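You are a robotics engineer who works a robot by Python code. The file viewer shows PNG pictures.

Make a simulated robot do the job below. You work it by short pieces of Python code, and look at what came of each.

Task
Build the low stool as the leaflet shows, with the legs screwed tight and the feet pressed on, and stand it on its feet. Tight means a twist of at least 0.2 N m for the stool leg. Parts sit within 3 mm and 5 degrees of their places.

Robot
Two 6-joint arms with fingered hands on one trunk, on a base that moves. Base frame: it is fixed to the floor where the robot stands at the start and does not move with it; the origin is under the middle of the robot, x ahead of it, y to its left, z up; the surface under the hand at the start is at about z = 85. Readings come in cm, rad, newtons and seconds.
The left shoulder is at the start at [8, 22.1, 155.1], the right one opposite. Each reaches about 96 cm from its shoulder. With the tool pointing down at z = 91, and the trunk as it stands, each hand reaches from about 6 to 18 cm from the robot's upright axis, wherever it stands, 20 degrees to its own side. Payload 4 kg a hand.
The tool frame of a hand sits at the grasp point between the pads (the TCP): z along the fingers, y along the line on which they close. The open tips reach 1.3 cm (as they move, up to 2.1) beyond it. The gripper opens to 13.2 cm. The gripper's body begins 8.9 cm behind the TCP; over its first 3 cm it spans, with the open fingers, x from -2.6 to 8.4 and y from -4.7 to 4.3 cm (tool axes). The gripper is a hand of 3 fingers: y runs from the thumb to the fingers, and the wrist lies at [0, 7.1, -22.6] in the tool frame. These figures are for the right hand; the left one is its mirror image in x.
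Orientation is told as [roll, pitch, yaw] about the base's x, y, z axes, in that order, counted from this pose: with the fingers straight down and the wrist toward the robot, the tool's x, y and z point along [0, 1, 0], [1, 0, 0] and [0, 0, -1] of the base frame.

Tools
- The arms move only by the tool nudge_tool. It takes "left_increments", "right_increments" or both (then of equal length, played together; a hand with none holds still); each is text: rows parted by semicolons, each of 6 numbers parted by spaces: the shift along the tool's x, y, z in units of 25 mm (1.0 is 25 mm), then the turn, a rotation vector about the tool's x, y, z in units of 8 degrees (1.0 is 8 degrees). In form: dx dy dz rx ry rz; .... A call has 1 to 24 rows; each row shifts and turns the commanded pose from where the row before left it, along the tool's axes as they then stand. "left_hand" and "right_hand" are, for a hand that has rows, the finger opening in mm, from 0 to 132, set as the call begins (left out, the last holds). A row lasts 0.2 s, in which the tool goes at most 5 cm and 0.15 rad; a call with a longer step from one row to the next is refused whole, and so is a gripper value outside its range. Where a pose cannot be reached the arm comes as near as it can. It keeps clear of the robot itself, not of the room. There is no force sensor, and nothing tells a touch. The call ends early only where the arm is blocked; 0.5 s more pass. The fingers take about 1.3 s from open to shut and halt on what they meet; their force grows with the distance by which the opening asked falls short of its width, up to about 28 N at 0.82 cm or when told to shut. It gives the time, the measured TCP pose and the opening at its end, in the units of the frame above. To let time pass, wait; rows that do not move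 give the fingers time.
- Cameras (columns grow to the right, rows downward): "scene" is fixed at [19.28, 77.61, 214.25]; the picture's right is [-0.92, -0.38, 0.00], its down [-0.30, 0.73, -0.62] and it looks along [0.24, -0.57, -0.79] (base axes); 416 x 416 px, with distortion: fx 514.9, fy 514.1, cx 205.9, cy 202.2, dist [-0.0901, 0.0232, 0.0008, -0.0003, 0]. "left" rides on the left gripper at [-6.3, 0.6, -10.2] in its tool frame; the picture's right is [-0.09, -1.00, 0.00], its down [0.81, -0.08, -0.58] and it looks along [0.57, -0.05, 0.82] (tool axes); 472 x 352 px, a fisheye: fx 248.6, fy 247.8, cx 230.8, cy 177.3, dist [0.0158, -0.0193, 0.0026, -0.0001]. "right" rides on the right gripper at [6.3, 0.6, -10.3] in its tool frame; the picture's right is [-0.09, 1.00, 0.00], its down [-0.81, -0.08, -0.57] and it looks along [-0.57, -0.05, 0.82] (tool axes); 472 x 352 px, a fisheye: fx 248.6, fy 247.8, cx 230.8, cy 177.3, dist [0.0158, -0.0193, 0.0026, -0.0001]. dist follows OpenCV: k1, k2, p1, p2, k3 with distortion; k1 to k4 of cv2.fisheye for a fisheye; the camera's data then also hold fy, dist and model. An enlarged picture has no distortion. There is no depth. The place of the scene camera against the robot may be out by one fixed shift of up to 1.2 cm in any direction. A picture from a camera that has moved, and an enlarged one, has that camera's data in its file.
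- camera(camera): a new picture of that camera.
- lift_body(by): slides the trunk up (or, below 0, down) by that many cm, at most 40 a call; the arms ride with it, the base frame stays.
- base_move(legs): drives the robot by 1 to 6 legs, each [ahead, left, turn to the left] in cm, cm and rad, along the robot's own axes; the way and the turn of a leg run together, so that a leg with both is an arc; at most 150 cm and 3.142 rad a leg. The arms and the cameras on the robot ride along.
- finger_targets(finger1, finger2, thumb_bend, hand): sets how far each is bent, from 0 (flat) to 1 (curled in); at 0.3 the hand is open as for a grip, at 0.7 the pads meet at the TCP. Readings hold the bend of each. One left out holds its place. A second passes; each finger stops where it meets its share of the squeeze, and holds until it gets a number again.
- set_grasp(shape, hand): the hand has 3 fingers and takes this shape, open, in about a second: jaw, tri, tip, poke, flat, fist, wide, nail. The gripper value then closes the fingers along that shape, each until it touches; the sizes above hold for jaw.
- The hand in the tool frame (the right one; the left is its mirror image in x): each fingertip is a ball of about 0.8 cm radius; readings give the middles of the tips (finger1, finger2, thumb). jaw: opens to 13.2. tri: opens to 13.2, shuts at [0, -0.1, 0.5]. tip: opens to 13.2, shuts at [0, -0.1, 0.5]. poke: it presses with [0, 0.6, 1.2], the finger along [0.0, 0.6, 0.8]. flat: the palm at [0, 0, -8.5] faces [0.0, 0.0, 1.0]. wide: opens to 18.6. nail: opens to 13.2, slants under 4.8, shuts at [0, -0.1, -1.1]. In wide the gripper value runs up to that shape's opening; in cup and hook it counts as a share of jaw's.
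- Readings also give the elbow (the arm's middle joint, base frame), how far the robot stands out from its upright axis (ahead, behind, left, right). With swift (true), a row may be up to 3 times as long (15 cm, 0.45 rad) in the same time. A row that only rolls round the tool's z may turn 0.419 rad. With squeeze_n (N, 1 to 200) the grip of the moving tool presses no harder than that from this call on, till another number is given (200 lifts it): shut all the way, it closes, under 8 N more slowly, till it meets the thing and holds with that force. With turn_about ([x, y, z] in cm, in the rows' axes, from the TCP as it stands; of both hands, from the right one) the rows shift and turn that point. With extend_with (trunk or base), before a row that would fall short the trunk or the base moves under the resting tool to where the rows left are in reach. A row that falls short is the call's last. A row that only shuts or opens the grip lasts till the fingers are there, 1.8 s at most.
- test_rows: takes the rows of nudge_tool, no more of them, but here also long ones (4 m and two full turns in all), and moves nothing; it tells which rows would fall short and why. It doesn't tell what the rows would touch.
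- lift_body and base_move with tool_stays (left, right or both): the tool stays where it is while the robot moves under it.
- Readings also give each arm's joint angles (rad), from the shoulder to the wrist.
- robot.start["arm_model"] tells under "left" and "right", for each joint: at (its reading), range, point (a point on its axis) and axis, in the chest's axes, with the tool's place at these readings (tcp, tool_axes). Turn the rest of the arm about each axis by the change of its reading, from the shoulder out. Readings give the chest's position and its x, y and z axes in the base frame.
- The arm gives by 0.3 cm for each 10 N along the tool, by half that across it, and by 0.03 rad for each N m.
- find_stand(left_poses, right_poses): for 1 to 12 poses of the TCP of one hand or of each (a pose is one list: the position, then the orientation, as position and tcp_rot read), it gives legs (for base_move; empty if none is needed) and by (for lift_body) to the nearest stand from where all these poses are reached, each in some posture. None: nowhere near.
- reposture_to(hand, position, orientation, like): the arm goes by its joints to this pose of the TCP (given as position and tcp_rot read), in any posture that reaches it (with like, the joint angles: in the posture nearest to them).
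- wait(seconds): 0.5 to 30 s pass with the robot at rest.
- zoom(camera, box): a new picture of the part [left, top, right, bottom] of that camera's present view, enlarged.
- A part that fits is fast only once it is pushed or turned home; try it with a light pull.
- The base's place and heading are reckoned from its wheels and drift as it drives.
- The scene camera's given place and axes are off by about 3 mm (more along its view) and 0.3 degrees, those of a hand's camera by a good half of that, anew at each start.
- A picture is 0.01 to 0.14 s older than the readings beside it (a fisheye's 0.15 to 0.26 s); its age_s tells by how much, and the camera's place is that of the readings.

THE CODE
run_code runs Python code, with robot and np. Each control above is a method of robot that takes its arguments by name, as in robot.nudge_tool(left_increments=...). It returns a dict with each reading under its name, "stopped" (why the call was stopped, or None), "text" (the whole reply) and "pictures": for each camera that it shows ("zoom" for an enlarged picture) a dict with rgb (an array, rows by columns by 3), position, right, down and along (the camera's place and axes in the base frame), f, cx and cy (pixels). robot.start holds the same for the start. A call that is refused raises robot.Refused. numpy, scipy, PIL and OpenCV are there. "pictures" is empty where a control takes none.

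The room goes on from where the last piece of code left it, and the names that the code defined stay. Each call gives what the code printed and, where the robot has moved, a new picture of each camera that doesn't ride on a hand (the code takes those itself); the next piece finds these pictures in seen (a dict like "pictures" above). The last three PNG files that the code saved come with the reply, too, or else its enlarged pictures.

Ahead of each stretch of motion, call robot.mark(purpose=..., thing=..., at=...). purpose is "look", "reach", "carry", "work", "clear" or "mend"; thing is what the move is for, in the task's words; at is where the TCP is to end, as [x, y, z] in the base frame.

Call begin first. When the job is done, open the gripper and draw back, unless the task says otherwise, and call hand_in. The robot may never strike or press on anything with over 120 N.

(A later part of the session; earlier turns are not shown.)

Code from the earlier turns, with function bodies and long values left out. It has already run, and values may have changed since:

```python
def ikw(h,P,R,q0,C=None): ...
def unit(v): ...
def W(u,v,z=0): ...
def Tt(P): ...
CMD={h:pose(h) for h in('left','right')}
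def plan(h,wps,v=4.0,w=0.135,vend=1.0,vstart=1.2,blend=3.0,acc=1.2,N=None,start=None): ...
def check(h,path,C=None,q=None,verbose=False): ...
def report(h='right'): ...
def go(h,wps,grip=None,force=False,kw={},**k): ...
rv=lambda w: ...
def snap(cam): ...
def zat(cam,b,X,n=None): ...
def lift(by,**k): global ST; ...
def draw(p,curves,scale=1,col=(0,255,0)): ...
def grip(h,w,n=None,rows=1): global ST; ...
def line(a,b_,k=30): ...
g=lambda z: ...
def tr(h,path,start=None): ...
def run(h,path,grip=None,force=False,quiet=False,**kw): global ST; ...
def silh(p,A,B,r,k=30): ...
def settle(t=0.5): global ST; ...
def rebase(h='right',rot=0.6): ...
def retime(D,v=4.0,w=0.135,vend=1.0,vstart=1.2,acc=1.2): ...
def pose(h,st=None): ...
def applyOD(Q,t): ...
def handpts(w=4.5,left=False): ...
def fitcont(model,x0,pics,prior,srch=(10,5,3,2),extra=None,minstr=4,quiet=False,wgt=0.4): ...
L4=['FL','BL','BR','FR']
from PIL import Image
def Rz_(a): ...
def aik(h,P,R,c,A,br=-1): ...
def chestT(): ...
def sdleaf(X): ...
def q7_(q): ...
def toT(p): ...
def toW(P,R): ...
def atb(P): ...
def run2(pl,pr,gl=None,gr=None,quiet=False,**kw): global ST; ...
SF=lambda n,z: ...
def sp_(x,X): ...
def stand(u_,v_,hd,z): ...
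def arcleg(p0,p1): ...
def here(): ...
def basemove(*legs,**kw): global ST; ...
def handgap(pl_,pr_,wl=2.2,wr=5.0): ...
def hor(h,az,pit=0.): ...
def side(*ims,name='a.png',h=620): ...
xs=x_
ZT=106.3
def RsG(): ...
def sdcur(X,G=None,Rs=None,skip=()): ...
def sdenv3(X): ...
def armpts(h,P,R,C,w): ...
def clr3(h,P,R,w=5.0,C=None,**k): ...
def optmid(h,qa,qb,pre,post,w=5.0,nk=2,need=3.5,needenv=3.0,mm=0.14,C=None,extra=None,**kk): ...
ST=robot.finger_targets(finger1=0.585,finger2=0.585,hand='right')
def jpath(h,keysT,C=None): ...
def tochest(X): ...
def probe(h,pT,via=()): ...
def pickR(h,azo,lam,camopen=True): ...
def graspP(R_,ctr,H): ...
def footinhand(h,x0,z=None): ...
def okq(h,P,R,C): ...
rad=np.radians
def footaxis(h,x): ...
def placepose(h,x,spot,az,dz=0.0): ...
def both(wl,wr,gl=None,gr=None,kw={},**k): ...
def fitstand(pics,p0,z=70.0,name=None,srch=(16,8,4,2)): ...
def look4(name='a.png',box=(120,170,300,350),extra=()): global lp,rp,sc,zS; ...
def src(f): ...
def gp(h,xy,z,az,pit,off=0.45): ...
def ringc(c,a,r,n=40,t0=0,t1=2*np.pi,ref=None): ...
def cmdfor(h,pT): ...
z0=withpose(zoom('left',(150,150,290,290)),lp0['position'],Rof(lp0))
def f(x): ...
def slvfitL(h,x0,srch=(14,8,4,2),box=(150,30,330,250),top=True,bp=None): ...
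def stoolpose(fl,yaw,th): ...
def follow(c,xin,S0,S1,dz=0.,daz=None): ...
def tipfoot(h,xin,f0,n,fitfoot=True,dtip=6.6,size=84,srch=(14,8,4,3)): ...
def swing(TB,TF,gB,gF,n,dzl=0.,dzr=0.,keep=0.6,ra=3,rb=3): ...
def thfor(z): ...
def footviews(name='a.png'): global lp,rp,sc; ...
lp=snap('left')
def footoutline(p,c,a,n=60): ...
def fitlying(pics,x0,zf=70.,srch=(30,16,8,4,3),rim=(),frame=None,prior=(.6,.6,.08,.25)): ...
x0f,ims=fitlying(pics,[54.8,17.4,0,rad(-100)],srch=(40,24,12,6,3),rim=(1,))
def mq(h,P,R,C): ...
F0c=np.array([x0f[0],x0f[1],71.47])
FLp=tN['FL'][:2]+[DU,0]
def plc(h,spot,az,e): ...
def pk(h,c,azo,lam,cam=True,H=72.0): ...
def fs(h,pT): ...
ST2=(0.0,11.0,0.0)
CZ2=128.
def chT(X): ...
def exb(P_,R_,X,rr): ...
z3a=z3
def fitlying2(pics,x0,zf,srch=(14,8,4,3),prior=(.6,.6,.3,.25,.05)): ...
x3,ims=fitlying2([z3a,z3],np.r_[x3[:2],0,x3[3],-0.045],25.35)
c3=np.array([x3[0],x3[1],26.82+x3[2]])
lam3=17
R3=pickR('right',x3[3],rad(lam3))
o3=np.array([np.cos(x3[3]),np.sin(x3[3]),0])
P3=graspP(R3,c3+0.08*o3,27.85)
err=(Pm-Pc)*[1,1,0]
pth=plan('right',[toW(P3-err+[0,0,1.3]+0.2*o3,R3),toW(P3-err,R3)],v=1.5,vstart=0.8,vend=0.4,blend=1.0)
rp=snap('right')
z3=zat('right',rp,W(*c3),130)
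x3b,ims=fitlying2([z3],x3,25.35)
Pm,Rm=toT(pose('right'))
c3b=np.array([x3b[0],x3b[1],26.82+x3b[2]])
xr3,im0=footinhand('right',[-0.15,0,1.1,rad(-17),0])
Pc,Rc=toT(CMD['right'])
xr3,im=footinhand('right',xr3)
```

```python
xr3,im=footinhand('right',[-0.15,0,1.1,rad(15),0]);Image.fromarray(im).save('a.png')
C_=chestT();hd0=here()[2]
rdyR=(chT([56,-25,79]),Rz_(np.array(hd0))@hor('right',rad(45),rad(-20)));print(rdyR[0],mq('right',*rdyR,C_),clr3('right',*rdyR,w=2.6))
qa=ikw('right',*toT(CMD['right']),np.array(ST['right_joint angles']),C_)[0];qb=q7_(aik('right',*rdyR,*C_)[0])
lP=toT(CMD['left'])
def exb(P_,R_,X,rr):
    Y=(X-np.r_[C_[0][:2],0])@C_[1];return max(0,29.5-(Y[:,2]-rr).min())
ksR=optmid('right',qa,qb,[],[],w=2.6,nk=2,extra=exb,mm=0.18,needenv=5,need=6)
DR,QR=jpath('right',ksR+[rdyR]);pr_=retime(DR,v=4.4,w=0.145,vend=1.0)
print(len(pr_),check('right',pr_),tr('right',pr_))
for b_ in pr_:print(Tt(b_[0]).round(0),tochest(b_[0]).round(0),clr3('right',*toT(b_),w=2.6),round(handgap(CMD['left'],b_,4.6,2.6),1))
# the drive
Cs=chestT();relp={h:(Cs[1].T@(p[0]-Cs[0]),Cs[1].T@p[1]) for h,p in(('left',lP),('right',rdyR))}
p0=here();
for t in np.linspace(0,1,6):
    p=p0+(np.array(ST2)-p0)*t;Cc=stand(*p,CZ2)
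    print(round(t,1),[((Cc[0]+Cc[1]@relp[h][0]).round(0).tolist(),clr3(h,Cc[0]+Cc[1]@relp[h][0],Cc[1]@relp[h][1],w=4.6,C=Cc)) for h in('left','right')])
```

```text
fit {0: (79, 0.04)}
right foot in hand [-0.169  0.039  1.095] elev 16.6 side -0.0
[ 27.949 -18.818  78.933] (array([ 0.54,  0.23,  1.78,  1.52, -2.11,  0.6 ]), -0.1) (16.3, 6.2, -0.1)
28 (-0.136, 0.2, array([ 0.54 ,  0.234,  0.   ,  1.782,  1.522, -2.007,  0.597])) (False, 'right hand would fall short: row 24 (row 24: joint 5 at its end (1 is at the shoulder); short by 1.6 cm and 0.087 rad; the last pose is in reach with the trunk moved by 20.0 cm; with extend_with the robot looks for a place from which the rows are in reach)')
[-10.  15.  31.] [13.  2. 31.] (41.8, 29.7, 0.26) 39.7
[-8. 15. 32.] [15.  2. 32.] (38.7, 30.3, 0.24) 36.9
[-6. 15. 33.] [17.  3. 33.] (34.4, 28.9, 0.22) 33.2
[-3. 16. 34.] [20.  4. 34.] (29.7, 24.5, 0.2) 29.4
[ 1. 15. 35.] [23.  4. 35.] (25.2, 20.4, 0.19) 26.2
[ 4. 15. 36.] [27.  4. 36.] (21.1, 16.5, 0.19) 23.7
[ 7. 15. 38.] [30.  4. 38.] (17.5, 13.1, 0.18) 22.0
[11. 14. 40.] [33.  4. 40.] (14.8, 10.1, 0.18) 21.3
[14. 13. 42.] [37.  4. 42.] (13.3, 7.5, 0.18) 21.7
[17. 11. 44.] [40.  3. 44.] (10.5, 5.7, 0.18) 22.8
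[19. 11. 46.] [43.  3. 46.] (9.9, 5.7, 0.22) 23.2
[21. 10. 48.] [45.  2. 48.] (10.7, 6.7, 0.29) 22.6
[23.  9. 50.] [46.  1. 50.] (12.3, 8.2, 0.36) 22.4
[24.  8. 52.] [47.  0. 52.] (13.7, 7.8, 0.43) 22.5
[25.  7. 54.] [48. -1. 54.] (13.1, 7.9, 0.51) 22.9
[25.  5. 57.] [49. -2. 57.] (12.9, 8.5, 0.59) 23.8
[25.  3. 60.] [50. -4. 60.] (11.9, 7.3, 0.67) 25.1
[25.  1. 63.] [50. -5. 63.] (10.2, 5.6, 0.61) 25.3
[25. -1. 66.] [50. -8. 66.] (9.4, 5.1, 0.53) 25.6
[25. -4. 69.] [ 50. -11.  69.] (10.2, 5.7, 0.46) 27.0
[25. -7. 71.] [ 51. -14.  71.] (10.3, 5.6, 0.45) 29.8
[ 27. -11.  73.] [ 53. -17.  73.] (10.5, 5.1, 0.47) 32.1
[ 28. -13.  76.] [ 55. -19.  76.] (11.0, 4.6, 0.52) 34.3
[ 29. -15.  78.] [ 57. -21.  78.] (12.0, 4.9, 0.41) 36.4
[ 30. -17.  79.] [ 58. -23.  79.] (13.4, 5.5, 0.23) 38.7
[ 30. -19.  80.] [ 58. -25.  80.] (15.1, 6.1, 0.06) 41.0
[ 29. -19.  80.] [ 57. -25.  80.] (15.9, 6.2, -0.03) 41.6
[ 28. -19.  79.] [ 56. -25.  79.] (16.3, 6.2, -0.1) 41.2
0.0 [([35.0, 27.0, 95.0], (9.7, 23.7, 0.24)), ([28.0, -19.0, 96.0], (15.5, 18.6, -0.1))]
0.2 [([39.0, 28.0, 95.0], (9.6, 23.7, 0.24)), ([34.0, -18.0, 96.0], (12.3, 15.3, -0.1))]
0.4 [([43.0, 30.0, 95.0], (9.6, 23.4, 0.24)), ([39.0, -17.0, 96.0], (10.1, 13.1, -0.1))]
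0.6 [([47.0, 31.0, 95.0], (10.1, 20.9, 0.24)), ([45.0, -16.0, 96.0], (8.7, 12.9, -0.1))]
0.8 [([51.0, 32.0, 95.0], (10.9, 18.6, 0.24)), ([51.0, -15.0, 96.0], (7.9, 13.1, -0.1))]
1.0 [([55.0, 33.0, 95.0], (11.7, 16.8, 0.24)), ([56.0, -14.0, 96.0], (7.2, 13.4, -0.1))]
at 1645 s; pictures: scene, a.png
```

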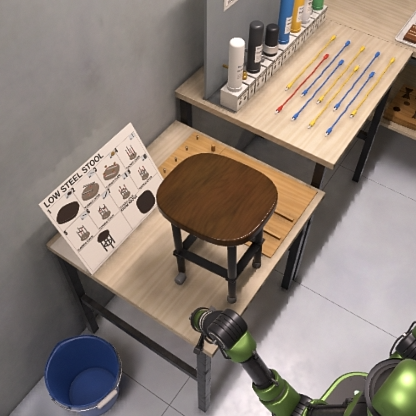

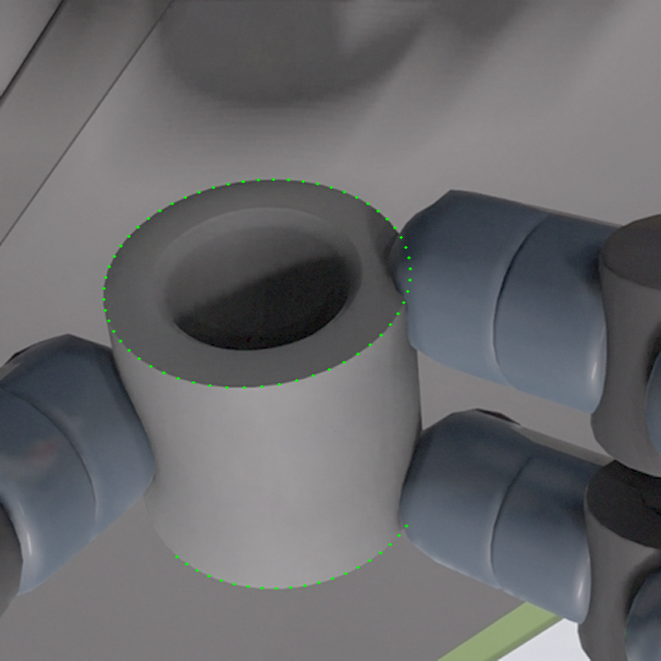

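```python
lift(CZ2-ST['chest position'][2]);settle()
rebase('right');rebase('left')
C_=chestT();hd0=here()[2]
rdyR=(chT([55,-25,84]),Rz_(np.array(hd0))@hor('right',rad(38),rad(-17)));print(rdyR[0],mq('right',*rdyR,C_),clr3('right',*rdyR,w=2.6))
qa=ikw('right',*toT(CMD['right']),np.array(ST['right_joint angles']),C_)[0];qb=q7_(aik('right',*rdyR,*C_)[0])
lP=toT(CMD['left'])
ksR=optmid('right',qa,qb,[],[],w=2.6,nk=2,mm=0.18,needenv=5,need=6)
DR,QR=jpath('right',ksR+[rdyR]);pr_=retime(DR,v=4.4,w=0.145,vend=1.0)
print(len(pr_),check('right',pr_),tr('right',pr_))
for b_ in pr_:print(Tt(b_[0]).round(0),tochest(b_[0]).round(0),clr3('right',*toT(b_),w=2.6),round(handgap(CMD['left'],b_,4.6,2.6),1))
Cs=chestT();relp={h:(Cs[1].T@(p[0]-Cs[0]),Cs[1].T@p[1]) for h,p in(('left',lP),('right',rdyR))}
p0=here();
for t in np.linspace(0,1,6):
    p=p0+(np.array(ST2)-p0)*t;Cc=stand(*p,Cs[0][2])
    print(round(t,1),[((Cc[0]+Cc[1]@relp[h][0]).round(0).tolist(),clr3(h,Cc[0]+Cc[1]@relp[h][0],Cc[1]@relp[h][1],w=4.6,C=Cc)) for h in('left','right')])
```

```text
right t=1647.4 tab [-11.222  14.636  48.28 ] yaw_t 31.3 err [-0.008  0.069  0.05 ] [-0.002  0.     0.   ] w 2.4 chest z 127.79 stopped: None
[ 26.999 -18.74   83.935] (array([ 0.56,  0.08,  1.59,  1.37, -1.95,  0.22]), 0.05) (16.1, 11.1, 0.05)
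24 (0.053, 0.12, array([ 0.558,  0.078,  0.   ,  1.594,  1.369, -1.955,  0.216])) (True, 'every row is in reach')
[-10.  15.  49.] [13.  2. 49.] (38.6, 33.7, 0.24) 39.7
[-8. 15. 49.] [15.  2. 49.] (35.4, 30.6, 0.22) 36.9
[-6. 15. 50.] [17.  2. 50.] (31.2, 26.6, 0.2) 33.4
[-3. 15. 51.] [19.  3. 51.] (27.0, 22.8, 0.19) 30.1
[-1. 15. 52.] [22.  4. 52.] (23.2, 19.4, 0.18) 27.6
[ 2. 15. 53.] [25.  4. 53.] (19.9, 16.6, 0.18) 25.7
[ 5. 15. 54.] [27.  5. 54.] (17.4, 14.3, 0.18) 24.5
[ 8. 15. 56.] [31.  5. 56.] (15.7, 12.5, 0.18) 24.3
[10. 14. 57.] [33.  4. 57.] (15.6, 12.1, 0.21) 26.0
[11. 13. 57.] [34.  4. 57.] (15.7, 12.7, 0.27) 28.6
[12. 12. 57.] [35.  3. 57.] (16.8, 13.8, 0.34) 31.2
[13. 11. 58.] [36.  2. 58.] (18.4, 15.2, 0.4) 31.6
[14. 10. 59.] [38.  1. 59.] (19.9, 15.5, 0.45) 31.8
[17.  8. 60.] [40. -1. 60.] (18.6, 13.4, 0.48) 31.6
[19.  5. 63.] [43. -3. 63.] (15.4, 10.6, 0.47) 31.6
[21.  3. 65.] [46. -5. 65.] (12.5, 8.1, 0.46) 32.2
[23. -0. 68.] [48. -7. 68.] (10.1, 6.2, 0.43) 33.3
[25. -3. 70.] [ 50. -10.  70.] (9.0, 4.8, 0.39) 35.0
[26. -6. 73.] [ 52. -13.  73.] (9.4, 5.0, 0.34) 35.7
[ 27. -10.  76.] [ 53. -16.  76.] (10.8, 5.4, 0.28) 36.7
[ 27. -13.  79.] [ 54. -19.  79.] (12.2, 6.6, 0.21) 38.2
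[ 27. -16.  81.] [ 55. -22.  81.] (13.6, 8.5, 0.14) 40.0
[ 27. -18.  83.] [ 55. -24.  83.] (15.1, 10.1, 0.09) 41.4
[ 27. -19.  84.] [ 55. -25.  84.] (16.1, 11.1, 0.05) 42.3
0.0 [([35.0, 27.0, 96.0], (9.6, 23.9, 0.25)), ([27.0, -19.0, 84.0], (15.7, 10.9, 0.05))]
0.2 [([39.0, 28.0, 96.0], (9.6, 23.9, 0.25)), ([33.0, -18.0, 84.0], (11.9, 9.9, 0.05))]
0.4 [([43.0, 30.0, 96.0], (9.5, 23.2, 0.25)), ([39.0, -17.0, 84.0], (9.8, 5.9, 0.05))]
0.6 [([47.0, 31.0, 96.0], (10.0, 20.6, 0.25)), ([44.0, -16.0, 84.0], (8.9, 3.6, 0.05))]
0.8 [([51.0, 32.0, 96.0], (10.8, 18.4, 0.25)), ([50.0, -15.0, 84.0], (8.3, 4.0, 0.05))]
1.0 [([55.0, 33.0, 96.0], (11.6, 16.6, 0.25)), ([55.0, -14.0, 84.0], (7.7, 4.6, 0.05))]
at 1648 s; pictures: scene
```

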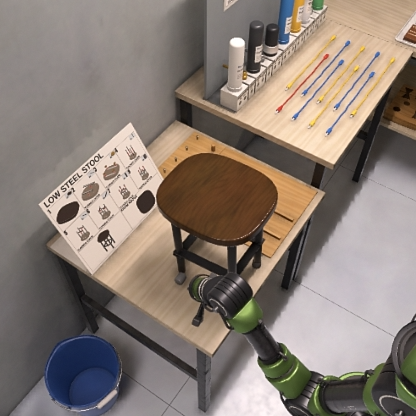

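```python
rdyR=(chT([56,-24,85]),Rz_(np.array(hd0))@hor('right',rad(26),rad(-17)));print(rdyR[0],mq('right',*rdyR,C_),clr3('right',*rdyR,w=2.6))
qb=q7_(aik('right',*rdyR,*C_)[0])
ksR=optmid('right',qa,qb,[],[],w=2.6,nk=2,mm=0.18,needenv=5.5,need=6)
DR,QR=jpath('right',ksR+[rdyR]);pr_=retime(DR,v=4.5,w=0.145,vend=1.0)
cR=np.array([clr3('right',*toT(a),w=2.6) for a in pr_]);print(len(pr_),check('right',pr_),tr('right',pr_),cR.min(0))
relp['right']=(Cs[1].T@(rdyR[0]-Cs[0]),Cs[1].T@rdyR[1]);dd=[]
for t in np.linspace(0,1,9):
    p=p0+(np.array(ST2)-p0)*t;Cc=stand(*p,Cs[0][2]);dd.append([clr3(h,Cc[0]+Cc[1]@relp[h][0],Cc[1]@relp[h][1],w=4.6,C=Cc) for h in('left','right')])
print(np.min(dd,0))
assert cR[:,:2].min()>4.5 and np.min(dd,0)[:,:2].min()>5.5
run('right',pr_)
leg=arcleg(here(),ST2);print(leg)
basemove(leg);settle();rebase('left');rebase('right');print(ST['right_width'])
look4(box=(120,140,300,320))
```

```text
[ 28.158 -17.926  84.933] (array([ 0.5 , -0.04,  1.75,  1.36, -1.71,  0.32]), 0.3) (14.5, 11.7, 0.3)
22 (0.252, 0.11, array([ 0.503, -0.037,  0.   ,  1.754,  1.362, -1.706,  0.316])) (True, 'every row is in reach') [7.3  5.5  0.25]
[[ 9.5  16.6   0.25]
 [ 6.5   7.5   0.3 ]]
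right t=1652.8 tab [ 28.206 -17.966  84.9  ] yaw_t -73.9 err [ 0.049 -0.04  -0.033] [ 0.006  0.002 -0.001] w 2.46 chest z 127.81 stopped: None
[23.229 -2.097  0.172]
right t=1654.9 tab [ 55.978 -12.659  84.96 ] yaw_t -64.0 err [-0.099  0.028 -0.216] [ 0.006  0.001 -0.   ] w 2.46 chest z 127.95 stopped: None
left t=1654.9 tab [54.806 33.132 95.61 ] yaw_t -162.2 err [-0.232  0.074 -0.116] [ 0.001 -0.001  0.003] w 4.62 chest z 127.95 stopped: None
base [-0.021 11.021  0.001] chest axes: [[0.9627, -0.2705, -0.0003], [0.2705, 0.9627, 0.0001], [0.0002, -0.0001, 1.0]]
2.46
at 1655 s; pictures: scene, a.png, b.png
```

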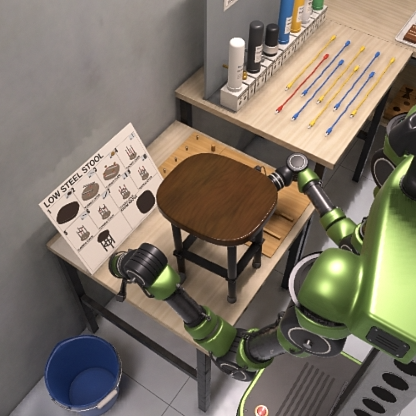

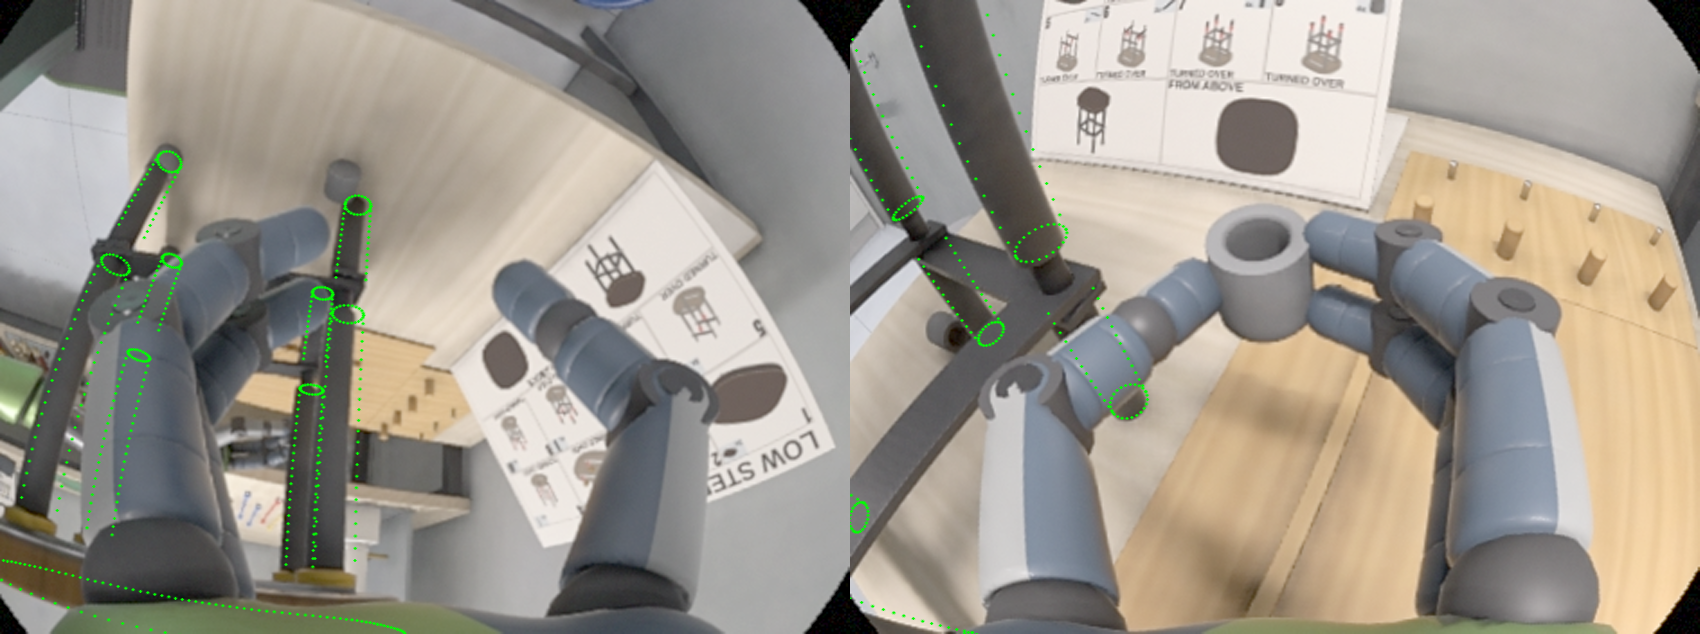

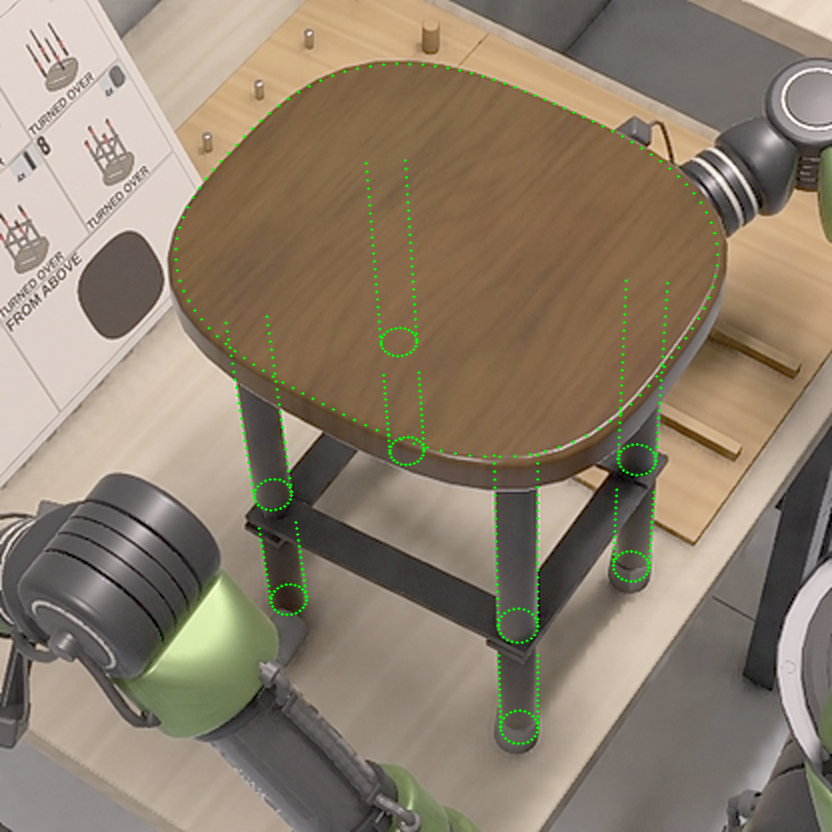

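```python
def reloc(parts,apply=True,srch=(10,6,3,2)):
    global lp,rp
    lp=snap('left');rp=snap('right');P={'left':lp,'right':rp};cams=list(parts);Rs,G=RsG();ctr=W(G[0],G[1],0)
    Tf=lambda x,X:(X-ctr)@rv([0,0,x[2]]).T+ctr+W(x[0],x[1],x[3])
    def model(x,k):
        p=P[cams[k]];cs=[]
        for n,z0,z1,r in parts[cams[k]]: cs+=silh(p,Tf(x,sp_(xs,SF(n,z0))[0]),Tf(x,sp_(xs,SF(n,z1))[0]),r,max(8,int((z1-z0)*2.5)))
        return cs
    x=fitcont(model,np.zeros(4),[P[c] for c in cams],np.array([.6,.6,.012,.05]),srch=srch,minstr=3);print('seen offset',x.round(3))
    side(*[draw(dict(P[c],rgb=g(P[c])),model(x,k),1.9) for k,c in enumerate(cams)],name='a.png',h=660)
    if apply:
        Q=rv([0,0,-x[2]]);applyOD(Q,ctr-Q@(ctr+W(x[0],x[1],0)))
    return x
xo=reloc({'left':[('BR',75,92,1.24),('BR',97,103,1.25),('BL',75,92,1.24),('BL',98,105,1.25)],'right':[('FL',86,93,1.24),('BL',85,93,1.24),('BL',99,104,1.25)]});print(here())
```

```text
fit {0: (228, 0.64), 1: (84, 0.49)}
seen offset [-0.45  -0.27  -0.001  0.   ]
[ 0.576 11.269  0.002]
at 1655 s; pictures: a.png
```

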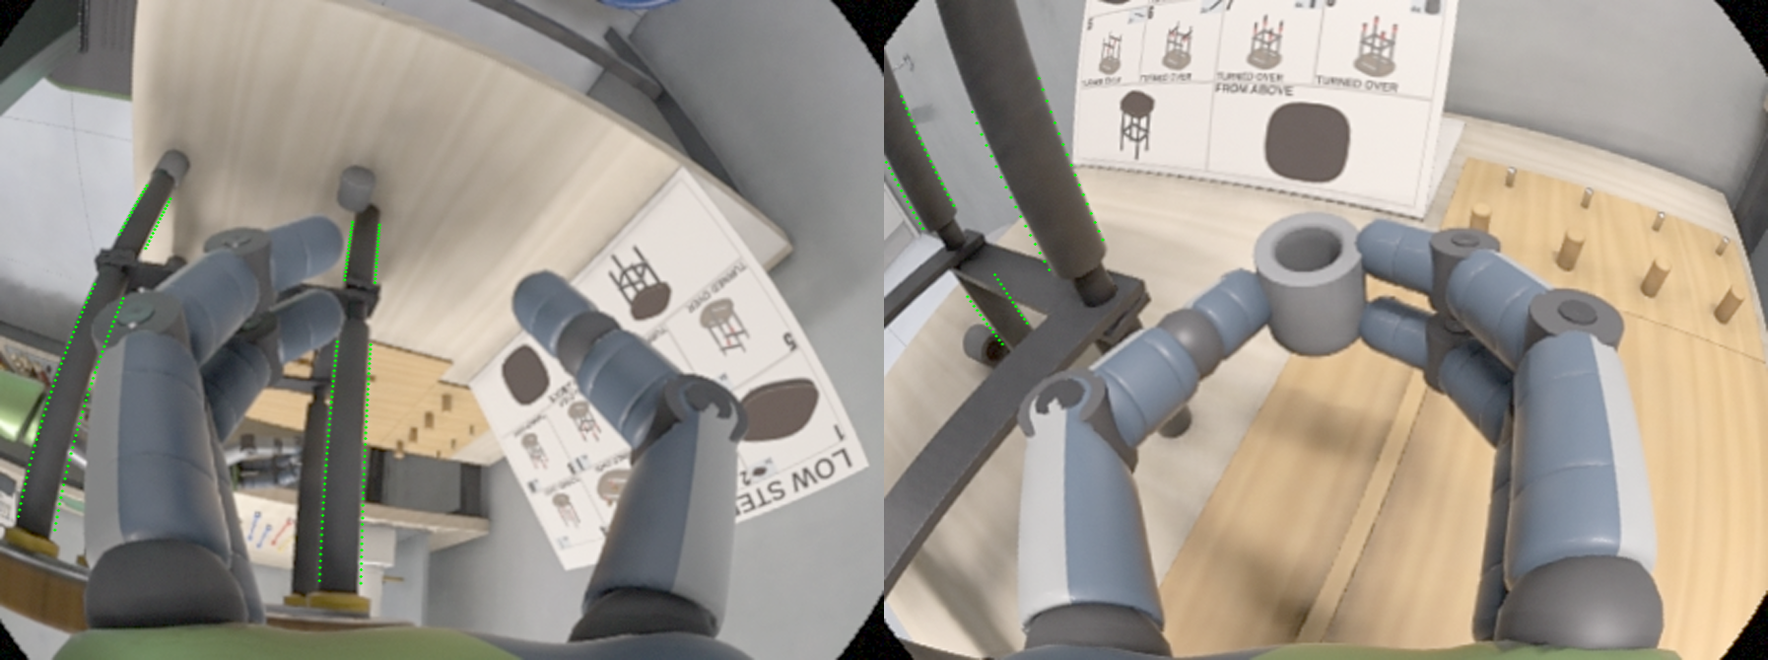

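```python
C_=chestT();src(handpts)
Rs,G=RsG();tN={n:(G+Rs@SF(n,ZT)) for n in L4}
for DU in (7.5,8.5):
  for az in (52,58,63):
    P,R=placepose('right',xr3,tN['FL'][:2]+[DU,0],rad(az),0.3)
    X,rr,q,ex=armpts('right',P,R,C_,4.2);Y=(X-P)@R;rear=Y[:,2]<-5
    print(DU,az,P.round(1),'stool %.1f'%(sdcur(X)-rr).min(),'env rear %.1f'%(sdenv3(X)-rr)[rear].min(),'tips low %.2f'%(X[:,2]-rr).min(),'margin %.2f'%okq('right',P,R,C_),'leaf %.1f'%(sdleaf(X)-rr).min())
  for az in (-52,-58,-63):
    P,R=placepose('left',np.array([0,0,0.6,rad(18),0]),tN['BL'][:2]+[DU,0],rad(az),0.3)
    X,rr,q,ex=armpts('left',P,R,C_,4.2);Y=(X-P)@R;rear=Y[:,2]<-5
    print(DU,az,P.round(1),'stool %.1f'%(sdcur(X)-rr).min(),'env rear %.1f'%(sdenv3(X)-rr)[rear].min(),'tips low %.2f'%(X[:,2]-rr).min(),'margin %.2f'%okq('left',P,R,C_),'leaf %.1f'%(sdleaf(X)-rr).min())
for l_ in(-18,-24):
    p=pk('left',F0c,-86.6,l_,False);print('B',l_,mq('left',*p,C_),clr3('left',*p,w=4.4))
for S_ in ((58,26),(62,25),(54,27)):
  for a in(-10,0,10):
    p1=pk('left',S_,a,-18,False);p2=pk('left',S_,a,18)
    print(S_,a,mq('left',*p1,C_),clr3('left',*p1,w=4.4)[0],mq('left',*p2,C_),clr3('left',*p2,w=4.4)[0],round(float((sdleaf(armpts('left',*p2,C_,4.4)[0])-armpts('left',*p2,C_,4.4)[1]).min()),1))
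```

```text
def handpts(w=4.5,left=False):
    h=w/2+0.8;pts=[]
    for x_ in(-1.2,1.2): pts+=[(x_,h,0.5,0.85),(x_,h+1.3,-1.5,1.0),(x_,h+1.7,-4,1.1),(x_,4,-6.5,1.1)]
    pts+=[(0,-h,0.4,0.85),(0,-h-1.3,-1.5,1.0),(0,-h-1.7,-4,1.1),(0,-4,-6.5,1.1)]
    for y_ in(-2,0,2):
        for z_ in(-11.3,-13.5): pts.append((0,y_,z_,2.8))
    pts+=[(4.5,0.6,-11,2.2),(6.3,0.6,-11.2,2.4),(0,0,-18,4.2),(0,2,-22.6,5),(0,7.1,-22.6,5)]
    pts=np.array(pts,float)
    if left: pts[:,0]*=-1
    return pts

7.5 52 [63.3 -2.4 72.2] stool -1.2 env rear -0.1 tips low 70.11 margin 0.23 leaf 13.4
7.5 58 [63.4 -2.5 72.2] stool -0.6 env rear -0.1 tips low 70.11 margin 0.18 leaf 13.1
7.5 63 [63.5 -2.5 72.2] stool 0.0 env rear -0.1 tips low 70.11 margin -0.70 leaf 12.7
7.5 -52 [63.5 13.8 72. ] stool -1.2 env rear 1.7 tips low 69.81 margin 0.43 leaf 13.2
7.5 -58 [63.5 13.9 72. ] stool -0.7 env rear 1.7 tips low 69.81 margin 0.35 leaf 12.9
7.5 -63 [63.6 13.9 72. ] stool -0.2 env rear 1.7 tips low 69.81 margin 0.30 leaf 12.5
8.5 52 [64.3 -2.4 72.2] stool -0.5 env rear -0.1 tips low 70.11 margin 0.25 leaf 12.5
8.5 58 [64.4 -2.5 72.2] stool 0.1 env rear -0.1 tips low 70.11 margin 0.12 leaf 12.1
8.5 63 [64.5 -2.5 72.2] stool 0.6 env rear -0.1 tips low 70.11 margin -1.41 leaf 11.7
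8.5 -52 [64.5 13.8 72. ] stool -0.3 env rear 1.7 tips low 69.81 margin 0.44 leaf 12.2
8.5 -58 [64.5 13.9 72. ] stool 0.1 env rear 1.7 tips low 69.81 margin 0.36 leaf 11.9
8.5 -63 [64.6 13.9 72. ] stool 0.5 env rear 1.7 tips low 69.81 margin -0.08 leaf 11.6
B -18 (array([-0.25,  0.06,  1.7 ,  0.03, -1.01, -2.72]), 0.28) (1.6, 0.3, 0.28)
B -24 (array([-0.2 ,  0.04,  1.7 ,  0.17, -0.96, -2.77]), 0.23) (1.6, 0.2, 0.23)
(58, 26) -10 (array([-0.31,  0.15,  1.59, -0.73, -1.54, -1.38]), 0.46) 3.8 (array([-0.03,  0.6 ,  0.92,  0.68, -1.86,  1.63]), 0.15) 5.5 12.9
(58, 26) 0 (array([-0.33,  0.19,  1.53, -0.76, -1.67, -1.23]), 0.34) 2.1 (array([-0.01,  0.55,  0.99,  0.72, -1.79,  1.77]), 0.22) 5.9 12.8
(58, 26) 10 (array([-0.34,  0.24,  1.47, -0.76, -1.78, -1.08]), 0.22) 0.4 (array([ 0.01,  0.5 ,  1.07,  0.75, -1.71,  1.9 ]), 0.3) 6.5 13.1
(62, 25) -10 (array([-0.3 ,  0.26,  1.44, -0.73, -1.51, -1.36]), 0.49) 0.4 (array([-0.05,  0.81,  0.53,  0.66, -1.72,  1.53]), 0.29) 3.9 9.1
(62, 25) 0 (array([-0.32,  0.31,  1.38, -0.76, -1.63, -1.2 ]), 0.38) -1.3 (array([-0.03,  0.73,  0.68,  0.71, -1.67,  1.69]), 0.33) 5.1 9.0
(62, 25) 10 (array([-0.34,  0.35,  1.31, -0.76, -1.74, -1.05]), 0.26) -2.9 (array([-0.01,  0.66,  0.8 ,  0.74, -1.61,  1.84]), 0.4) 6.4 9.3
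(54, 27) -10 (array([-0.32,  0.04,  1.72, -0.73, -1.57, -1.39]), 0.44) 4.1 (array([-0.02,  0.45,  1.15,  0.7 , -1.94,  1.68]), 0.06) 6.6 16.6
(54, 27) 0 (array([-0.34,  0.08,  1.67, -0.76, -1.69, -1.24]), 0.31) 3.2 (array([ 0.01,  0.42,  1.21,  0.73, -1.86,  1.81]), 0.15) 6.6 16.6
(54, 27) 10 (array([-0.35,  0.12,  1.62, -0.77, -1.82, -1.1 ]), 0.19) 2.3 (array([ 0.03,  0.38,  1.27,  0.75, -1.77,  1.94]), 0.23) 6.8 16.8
at 1655 s; pictures: none, as the robot has not moved
```

```python
for cz in (127.9,124):
 Cc=(np.r_[C_[0][:2],cz],C_[1])
 for DU in (9.5,10.2):
  o=[]
  for az in (48,52,56):
    P,R=placepose('right',xr3,tN['FL'][:2]+[DU,0],rad(az),0.3);X,rr,q,ex=armpts('right',P,R,Cc,4.0);o.append((az,round(float((sdcur(X)-rr).min()),1),round(float(okq('right',P,R,Cc)),2),round(float(q[2]),2)))
  for az in (-54,-60):
    P,R=placepose('left',np.array([0,0,0.6,rad(18),0]),tN['BL'][:2]+[DU,0],rad(az),0.3);X,rr,q,ex=armpts('left',P,R,Cc,4.0);o.append((az,round(float((sdcur(X)-rr).min()),1),round(float(okq('left',P,R,Cc)),2),round(float(q[2]),2)))
  print(cz,DU,o)
  for a in(35,45,52):
    print('   slv',a,[round(float(okq(h,*gp(h,tN[n][:2]+[d,0],z,a*s,p),Cc)),2) for h,n,s in(('left','BL',-1),('right','FL',1)) for d,z,p in((0,75.7,-10),(DU,81,-5),(DU,78.5,-10))],[clr3(h,*gp(h,tN[n][:2],75.7,a*s,-10),w=4.6,C=Cc,skip=(n,))[:2] for h,n,s in(('left','BL',-1),('right','FL',1))])
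```

```text
127.9 9.5 [(48, 0.4, 0.31, 0.72), (52, 0.5, 0.26, 0.56), (56, 0.8, 0.08, 0.21), (-54, 0.8, 0.42, 0.64), (-60, 1.2, 0.13, 0.21)]
   slv 35 [0.55, 0.73, 0.74, 0.44, 0.48, 0.49] [(2.0, 3.7), (2.0, 1.9)]
   slv 45 [0.52, 0.51, 0.52, 0.24, 0.28, 0.3] [(1.9, 3.7), (2.0, 1.9)]
   slv 52 [0.37, 0.37, 0.39, 0.12, 0.16, 0.19] [(2.0, 3.7), (2.0, 1.9)]
127.9 10.2 [(48, 1.0, 0.32, 0.66), (52, 1.2, 0.28, 0.47), (56, 1.4, -0.42, 0.21), (-54, 1.5, 0.43, 0.57), (-60, 1.8, -0.39, 0.21)]
   slv 35 [0.55, 0.73, 0.74, 0.44, 0.48, 0.49] [(2.0, 3.7), (2.0, 1.9)]
   slv 45 [0.52, 0.51, 0.52, 0.24, 0.29, 0.3] [(1.9, 3.7), (2.0, 1.9)]
   slv 52 [0.37, 0.37, 0.39, 0.12, 0.17, 0.19] [(2.0, 3.7), (2.0, 1.9)]
124 9.5 [(48, 0.4, 0.26, 0.96), (52, 0.5, 0.2, 0.86), (56, 0.8, 0.15, 0.74), (-54, 0.8, 0.37, 0.91), (-60, 1.2, 0.28, 0.75)]
   slv 35 [0.51, 0.72, 0.72, 0.42, 0.47, 0.47] [(2.0, 3.7), (2.0, 1.9)]
   slv 45 [0.5, 0.5, 0.51, 0.22, 0.27, 0.28] [(1.9, 3.7), (2.0, 1.9)]
   slv 52 [0.36, 0.36, 0.37, 0.1, 0.14, 0.16] [(2.0, 3.7), (2.0, 1.9)]
124 10.2 [(48, 1.0, 0.27, 0.92), (52, 1.2, 0.21, 0.81), (56, 1.4, 0.16, 0.68), (-54, 1.5, 0.38, 0.86), (-60, 1.8, 0.29, 0.69)]
   slv 35 [0.51, 0.72, 0.72, 0.42, 0.47, 0.48] [(2.0, 3.7), (2.0, 1.9)]
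   slv 45 [0.5, 0.5, 0.51, 0.22, 0.28, 0.28] [(1.9, 3.7), (2.0, 1.9)]
   slv 52 [0.36, 0.36, 0.37, 0.1, 0.15, 0.16] [(2.0, 3.7), (2.0, 1.9)]
at 1655 s; pictures: none, as the robot has not moved
```

```python
DU=10.2;FLp=tN['FL'][:2]+[DU,0];BLp=tN['BL'][:2]+[DU,0];print(FLp,BLp)
pR=placepose('right',xr3,FLp,rad(48),0.3);preR=(pR[0]+[0,0,1.2],pR[1]);viaR=(pR[0]-pR[1][:,2]*5+[1,0,3.0],pR[1])
pB=pk('left',F0c,-86.6,-18,False);preL=(pB[0]-pB[1][:,2]*4.0,pB[1]);viaL=(pB[0]-pB[1][:,2]*12+[0,1.5,0],pB[1])
wl=[toW(*viaL),toW(*preL)];wr=[toW(*viaR),toW(*preR)]
n=max(len(plan('left',wl,v=3.6,vend=0.8)),len(plan('right',wr,v=3.6,vend=0.6)))
pl_=plan('left',wl,v=3.6,vend=0.8,N=n);pr_=plan('right',wr,v=3.6,vend=0.6,N=n)
cL=np.array([clr3('left',*toT(a),w=4.6) for a in pl_]);cR=np.array([clr3('right',*toT(a),w=2.6) for a in pr_]);print(n,cL.min(0),cR.min(0))
assert cL[:,0].min()>1.3 and cR[:,0].min()>1.3
robot.mark(purpose='carry',thing='foot',at=atb(toW(*pR)[0]))
run2(pl_,pr_);settle();report('left');report('right');print(ST['right_width'])
xr3,im=footinhand('right',xr3)
lp=snap('left');z0=zat('left',lp,W(*F0c),100);rp=snap('right');z0r=zat('right',rp,W(*F0c),50)
x0g,ims=fitlying([z0],x0f*[1,1,0,1],srch=(30,16,8,4,3),prior=(.6,.6,.05,.25))
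side(im,ims[0],g(rp),name='a.png',h=560)
```

```text
[66.657 -1.653] [66.545 13.397]
9 [2.4  4.1  0.19] [1.   0.   0.19]
Traceback (most recent call last):
  File "code666", line 8, in <module>
    assert cL[:,0].min()>1.3 and cR[:,0].min()>1.3
           ^^^^^^^^^^^^^^^^^^^^^^^^^^^^^^^^^^^^^^^
AssertionError
at 1655 s; pictures: none, as the robot has not moved
```

```python
for a in pr_:
    X,rr,q,ex=armpts('right',*toT(a),C_,2.6);d1=sdcur(X)-rr;d2=sdenv3(X)-rr;P,R=toT(a)
    print(P.round(1),'stool %.1f'%d1.min(),((X[d1.argmin()]-P)@R).round(1),'env %.1f'%d2.min(),X[d2.argmin()].round(1),((X[d2.argmin()]-P)@R).round(1))
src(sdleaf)
```

```text
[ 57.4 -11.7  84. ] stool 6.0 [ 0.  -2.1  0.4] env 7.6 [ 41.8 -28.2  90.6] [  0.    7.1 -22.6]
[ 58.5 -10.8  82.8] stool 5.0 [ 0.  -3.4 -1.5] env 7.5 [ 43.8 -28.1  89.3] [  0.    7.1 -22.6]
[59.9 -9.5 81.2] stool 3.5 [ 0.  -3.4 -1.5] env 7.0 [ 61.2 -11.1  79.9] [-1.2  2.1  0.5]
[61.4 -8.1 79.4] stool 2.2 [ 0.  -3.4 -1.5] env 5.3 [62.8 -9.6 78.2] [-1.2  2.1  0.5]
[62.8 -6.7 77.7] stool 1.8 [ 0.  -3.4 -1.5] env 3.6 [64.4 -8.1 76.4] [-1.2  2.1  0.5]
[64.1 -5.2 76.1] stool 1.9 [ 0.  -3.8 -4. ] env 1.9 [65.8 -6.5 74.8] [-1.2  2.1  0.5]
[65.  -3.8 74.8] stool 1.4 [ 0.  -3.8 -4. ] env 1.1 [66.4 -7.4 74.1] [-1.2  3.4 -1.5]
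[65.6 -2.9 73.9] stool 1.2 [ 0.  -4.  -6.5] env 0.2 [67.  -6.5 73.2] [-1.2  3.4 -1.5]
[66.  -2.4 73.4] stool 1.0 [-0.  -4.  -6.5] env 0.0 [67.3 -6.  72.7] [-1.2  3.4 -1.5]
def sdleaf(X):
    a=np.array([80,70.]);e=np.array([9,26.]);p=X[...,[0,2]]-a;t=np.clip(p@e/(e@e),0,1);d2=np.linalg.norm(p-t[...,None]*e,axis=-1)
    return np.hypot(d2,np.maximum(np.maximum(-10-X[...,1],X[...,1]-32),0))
at 1655 s; pictures: none, as the robot has not moved
```

```python
robot.mark(purpose='carry',thing='foot',at=atb(toW(*pR)[0]))
run2(pl_,pr_);settle();report('left');report('right');print(ST['right_width'])
xr3,im=footinhand('right',xr3)
lp=snap('left');z0=zat('left',lp,W(*F0c),100);rp=snap('right')
x0g,ims=fitlying([z0],x0f*[1,1,0,1],srch=(30,16,8,4,3),prior=(.6,.6,.05,.25))
side(im,ims[0],g(rp),name='a.png',h=560)
P,R=pose('right');print('foot now',Tt(P+R@xr3[:3]),Tt(R@footaxis('right',xr3)))
```

```text
left t=1658.4 tab [54.483 18.37  75.83 ] yaw_t 183.5 err [0.032 0.161 0.026] [0.004 0.005 0.002] w 4.62 chest z 127.91 stopped: None
right t=1658.4 tab [65.908 -2.609 73.66 ] yaw_t -42.2 err [-0.05  -0.238  0.21 ] [ 0.002  0.    -0.003] w 2.46 chest z 127.91 stopped: None
left t=1658.9 tab [54.483 18.37  75.84 ] yaw_t 183.5 err [0.032 0.161 0.036] [0.004 0.005 0.002] w 4.62 chest z 127.91 stopped: None
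right t=1658.9 tab [65.908 -2.609 73.65 ] yaw_t -42.2 err [-0.05  -0.238  0.2  ] [ 0.002  0.    -0.003] w 2.46 chest z 127.91 stopped: None
2.46
fit {0: (76, 0.09)}
right foot in hand [-0.139  0.037  1.129] elev 17.9 side -0.2
fit {0: (60, 0.39)}
foot [54.53 17.07  0.01] az -85.6
foot now [66.635 -1.86  73.195] [-0.017 -0.017  1.   ]
at 1659 s; pictures: scene, a.png
```

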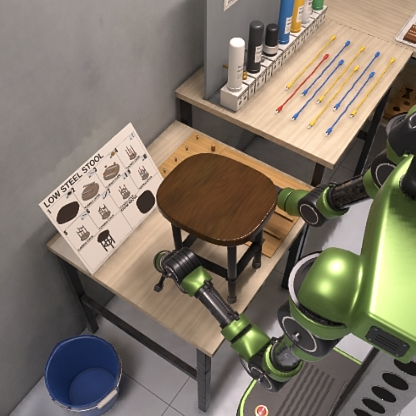

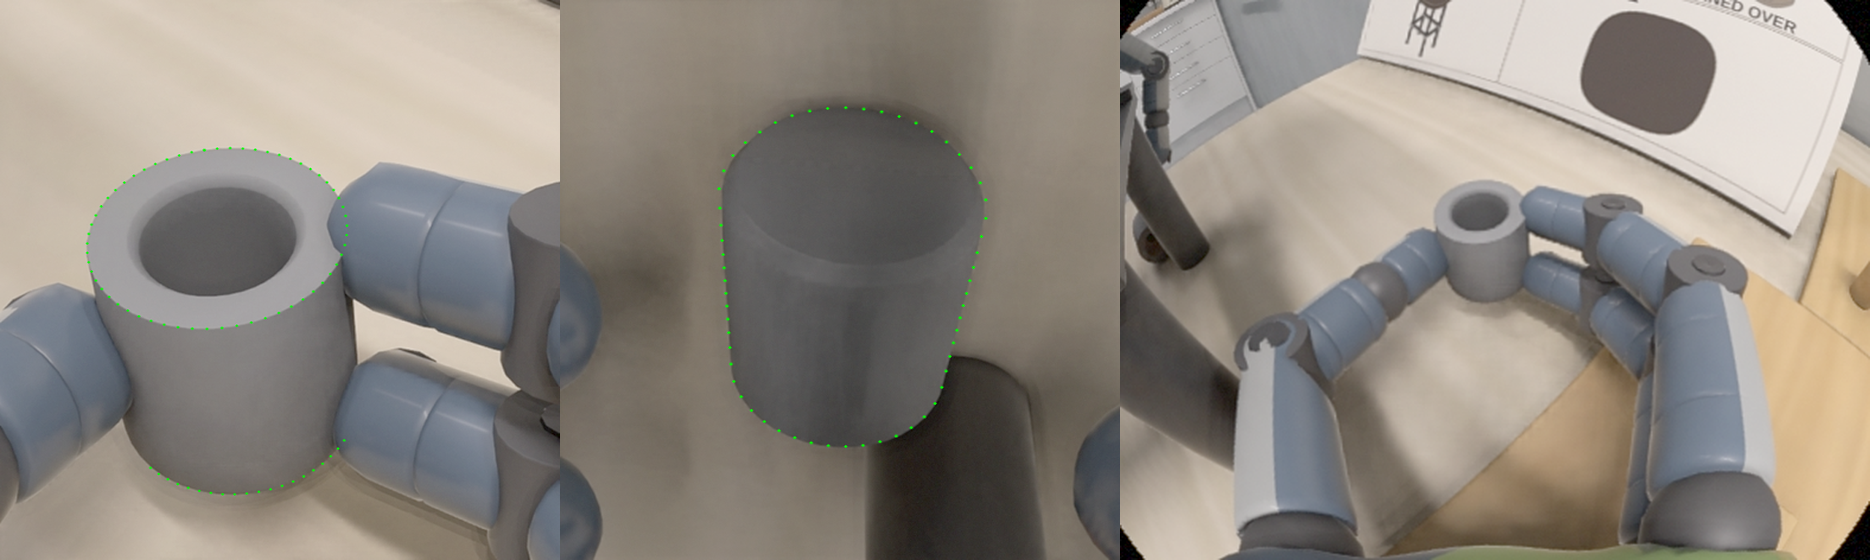

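```python
F0c=np.array([x0g[0],x0g[1],71.47])
pR=placepose('right',xr3,FLp,rad(48),0.3);pB=pk('left',F0c,np.degrees(x0g[3]),-18,False,72.0)
cR_=cmdfor('right',pR);cL_=cmdfor('left',pB)
both([cL_],[cR_],v=1.4,vstart=0.8,vend=0.4);settle();report('left');report('right')
P,R=pose('right');xr3,im=footinhand('right',xr3);print('foot now',Tt(P+R@xr3[:3]),Tt(R@footaxis('right',xr3)),'tips z',(np.array(ST['right_fingertips'])@R.T+P)[:,2])
P,R=toT(pose('left'));print('F0 in left tool',R.T@(F0c-P),'tips z',(np.array(ST['left_fingertips'])@R.T+P)[:,2])
lp=snap('left');side(im,g(lp),name='a.png',h=600)
```

```text
left t=1660.4 tab [54.308 17.229 71.88 ] yaw_t 184.4 err [-0.176  0.183 -0.084] [0.006 0.    0.003] w 4.62 chest z 127.92 stopped: None
right t=1660.4 tab [65.832 -2.267 72.1  ] yaw_t -42.0 err [-0.158 -0.109  0.045] [ 0.001  0.005 -0.003] w 2.46 chest z 127.92 stopped: None
left t=1660.9 tab [54.298 17.227 71.88 ] yaw_t 184.4 err [-0.185  0.18  -0.084] [0.006 0.    0.003] w 4.62 chest z 127.91 stopped: None
right t=1660.9 tab [65.822 -2.269 72.09 ] yaw_t -42.0 err [-0.168 -0.111  0.035] [ 0.001  0.005 -0.003] w 2.46 chest z 127.91 stopped: None
fit {0: (75, 0.55)}
right foot in hand [-0.049  0.057  0.867] elev 16.4 side 0.0
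foot now [66.404 -1.706 71.773] [0.026 0.019 0.999] tips z [73.072 70.786 71.999]
F0 in left tool [ 0.04  -0.213  0.445] tips z [71.032 71.766 71.554]
at 1661 s; pictures: scene, a.png
```

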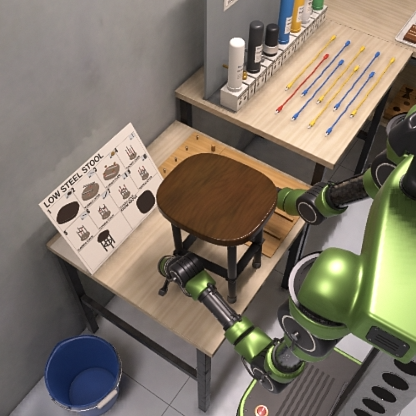

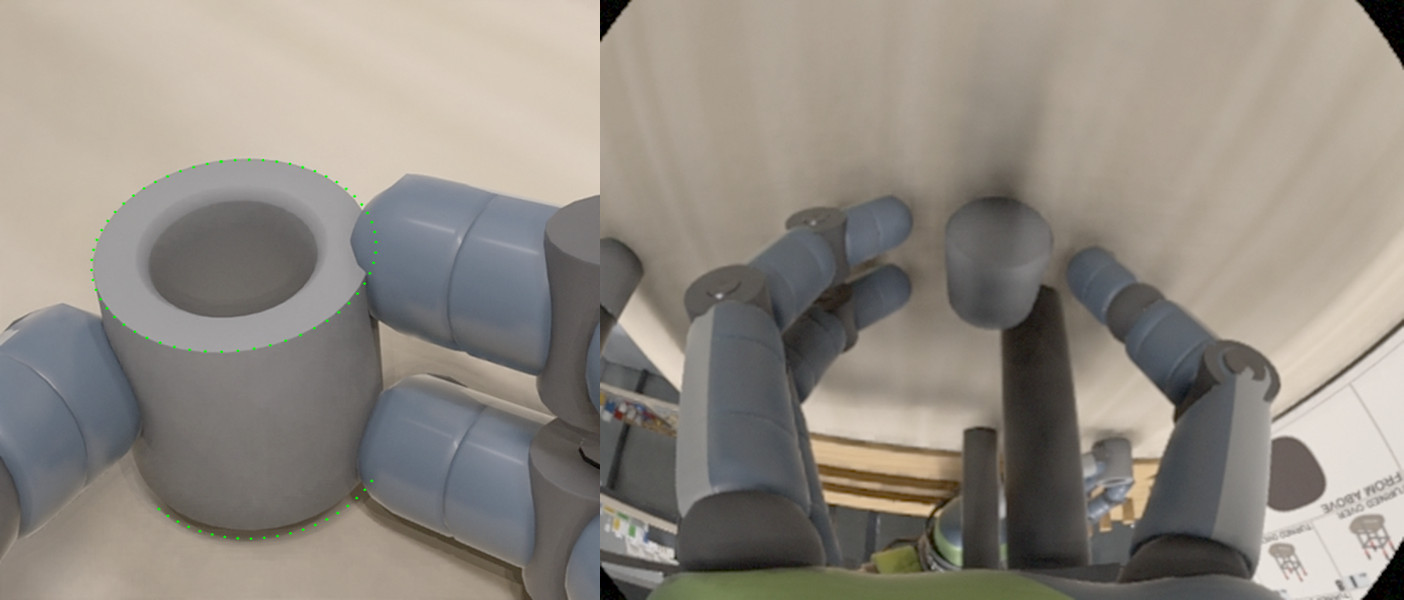

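```python
robot.mark(purpose='clear',thing='foot',at=atb(CMD['right'][0]))
grip('right',40)
robot.mark(purpose='reach',thing='foot',at=atb(CMD['left'][0]))
grip('left',0,n=12);settle()
rp=snap('right');zr=zat('right',rp,W(66.55,-1.7,71.5),110);xFL,imF=fitstand([zr],(66.55,-1.7));print(xFL)
lp=snap('left');z0=zat('left',lp,W(*F0c),110);x0h,ims=fitlying([z0],x0g,srch=(14,8,4,3),prior=(.4,.4,.05,.15))
side(imF[0],ims[0],name='a.png',h=600)
P,R=toT(pose('left'));print(R.T@(np.r_[x0h[:2],71.47]-P))
```

```text
right t=1662.4 tab [65.844 -2.128 72.29 ] yaw_t -41.9 err [-0.146  0.03   0.235] [-0.001 -0.    -0.001] w 4.07 chest z 127.83 stopped: None
[[1.19, 2.89, 0.53], [-1.23, 2.94, 0.55], [0.06, -2.95, 0.5]] [0.58, 0.57, 0.58]
left t=1664.5 tab [54.295 17.236 71.88 ] yaw_t 184.4 err [-0.188  0.19  -0.084] [0.005 0.    0.003] w 2.57 chest z 127.82 stopped: None
[[-1.25, 1.97, 0.54], [1.21, 1.94, 0.48], [-0.04, -1.98, 0.25]] [0.63, 0.63, 0.62]
[66.279 -1.482 -0.02 ]
fit {0: (58, 0.77)}
foot [54.3  17.21  0.01] az -88.9
[-0.104 -0.004  0.408]
at 1665 s; pictures: scene, a.png
```

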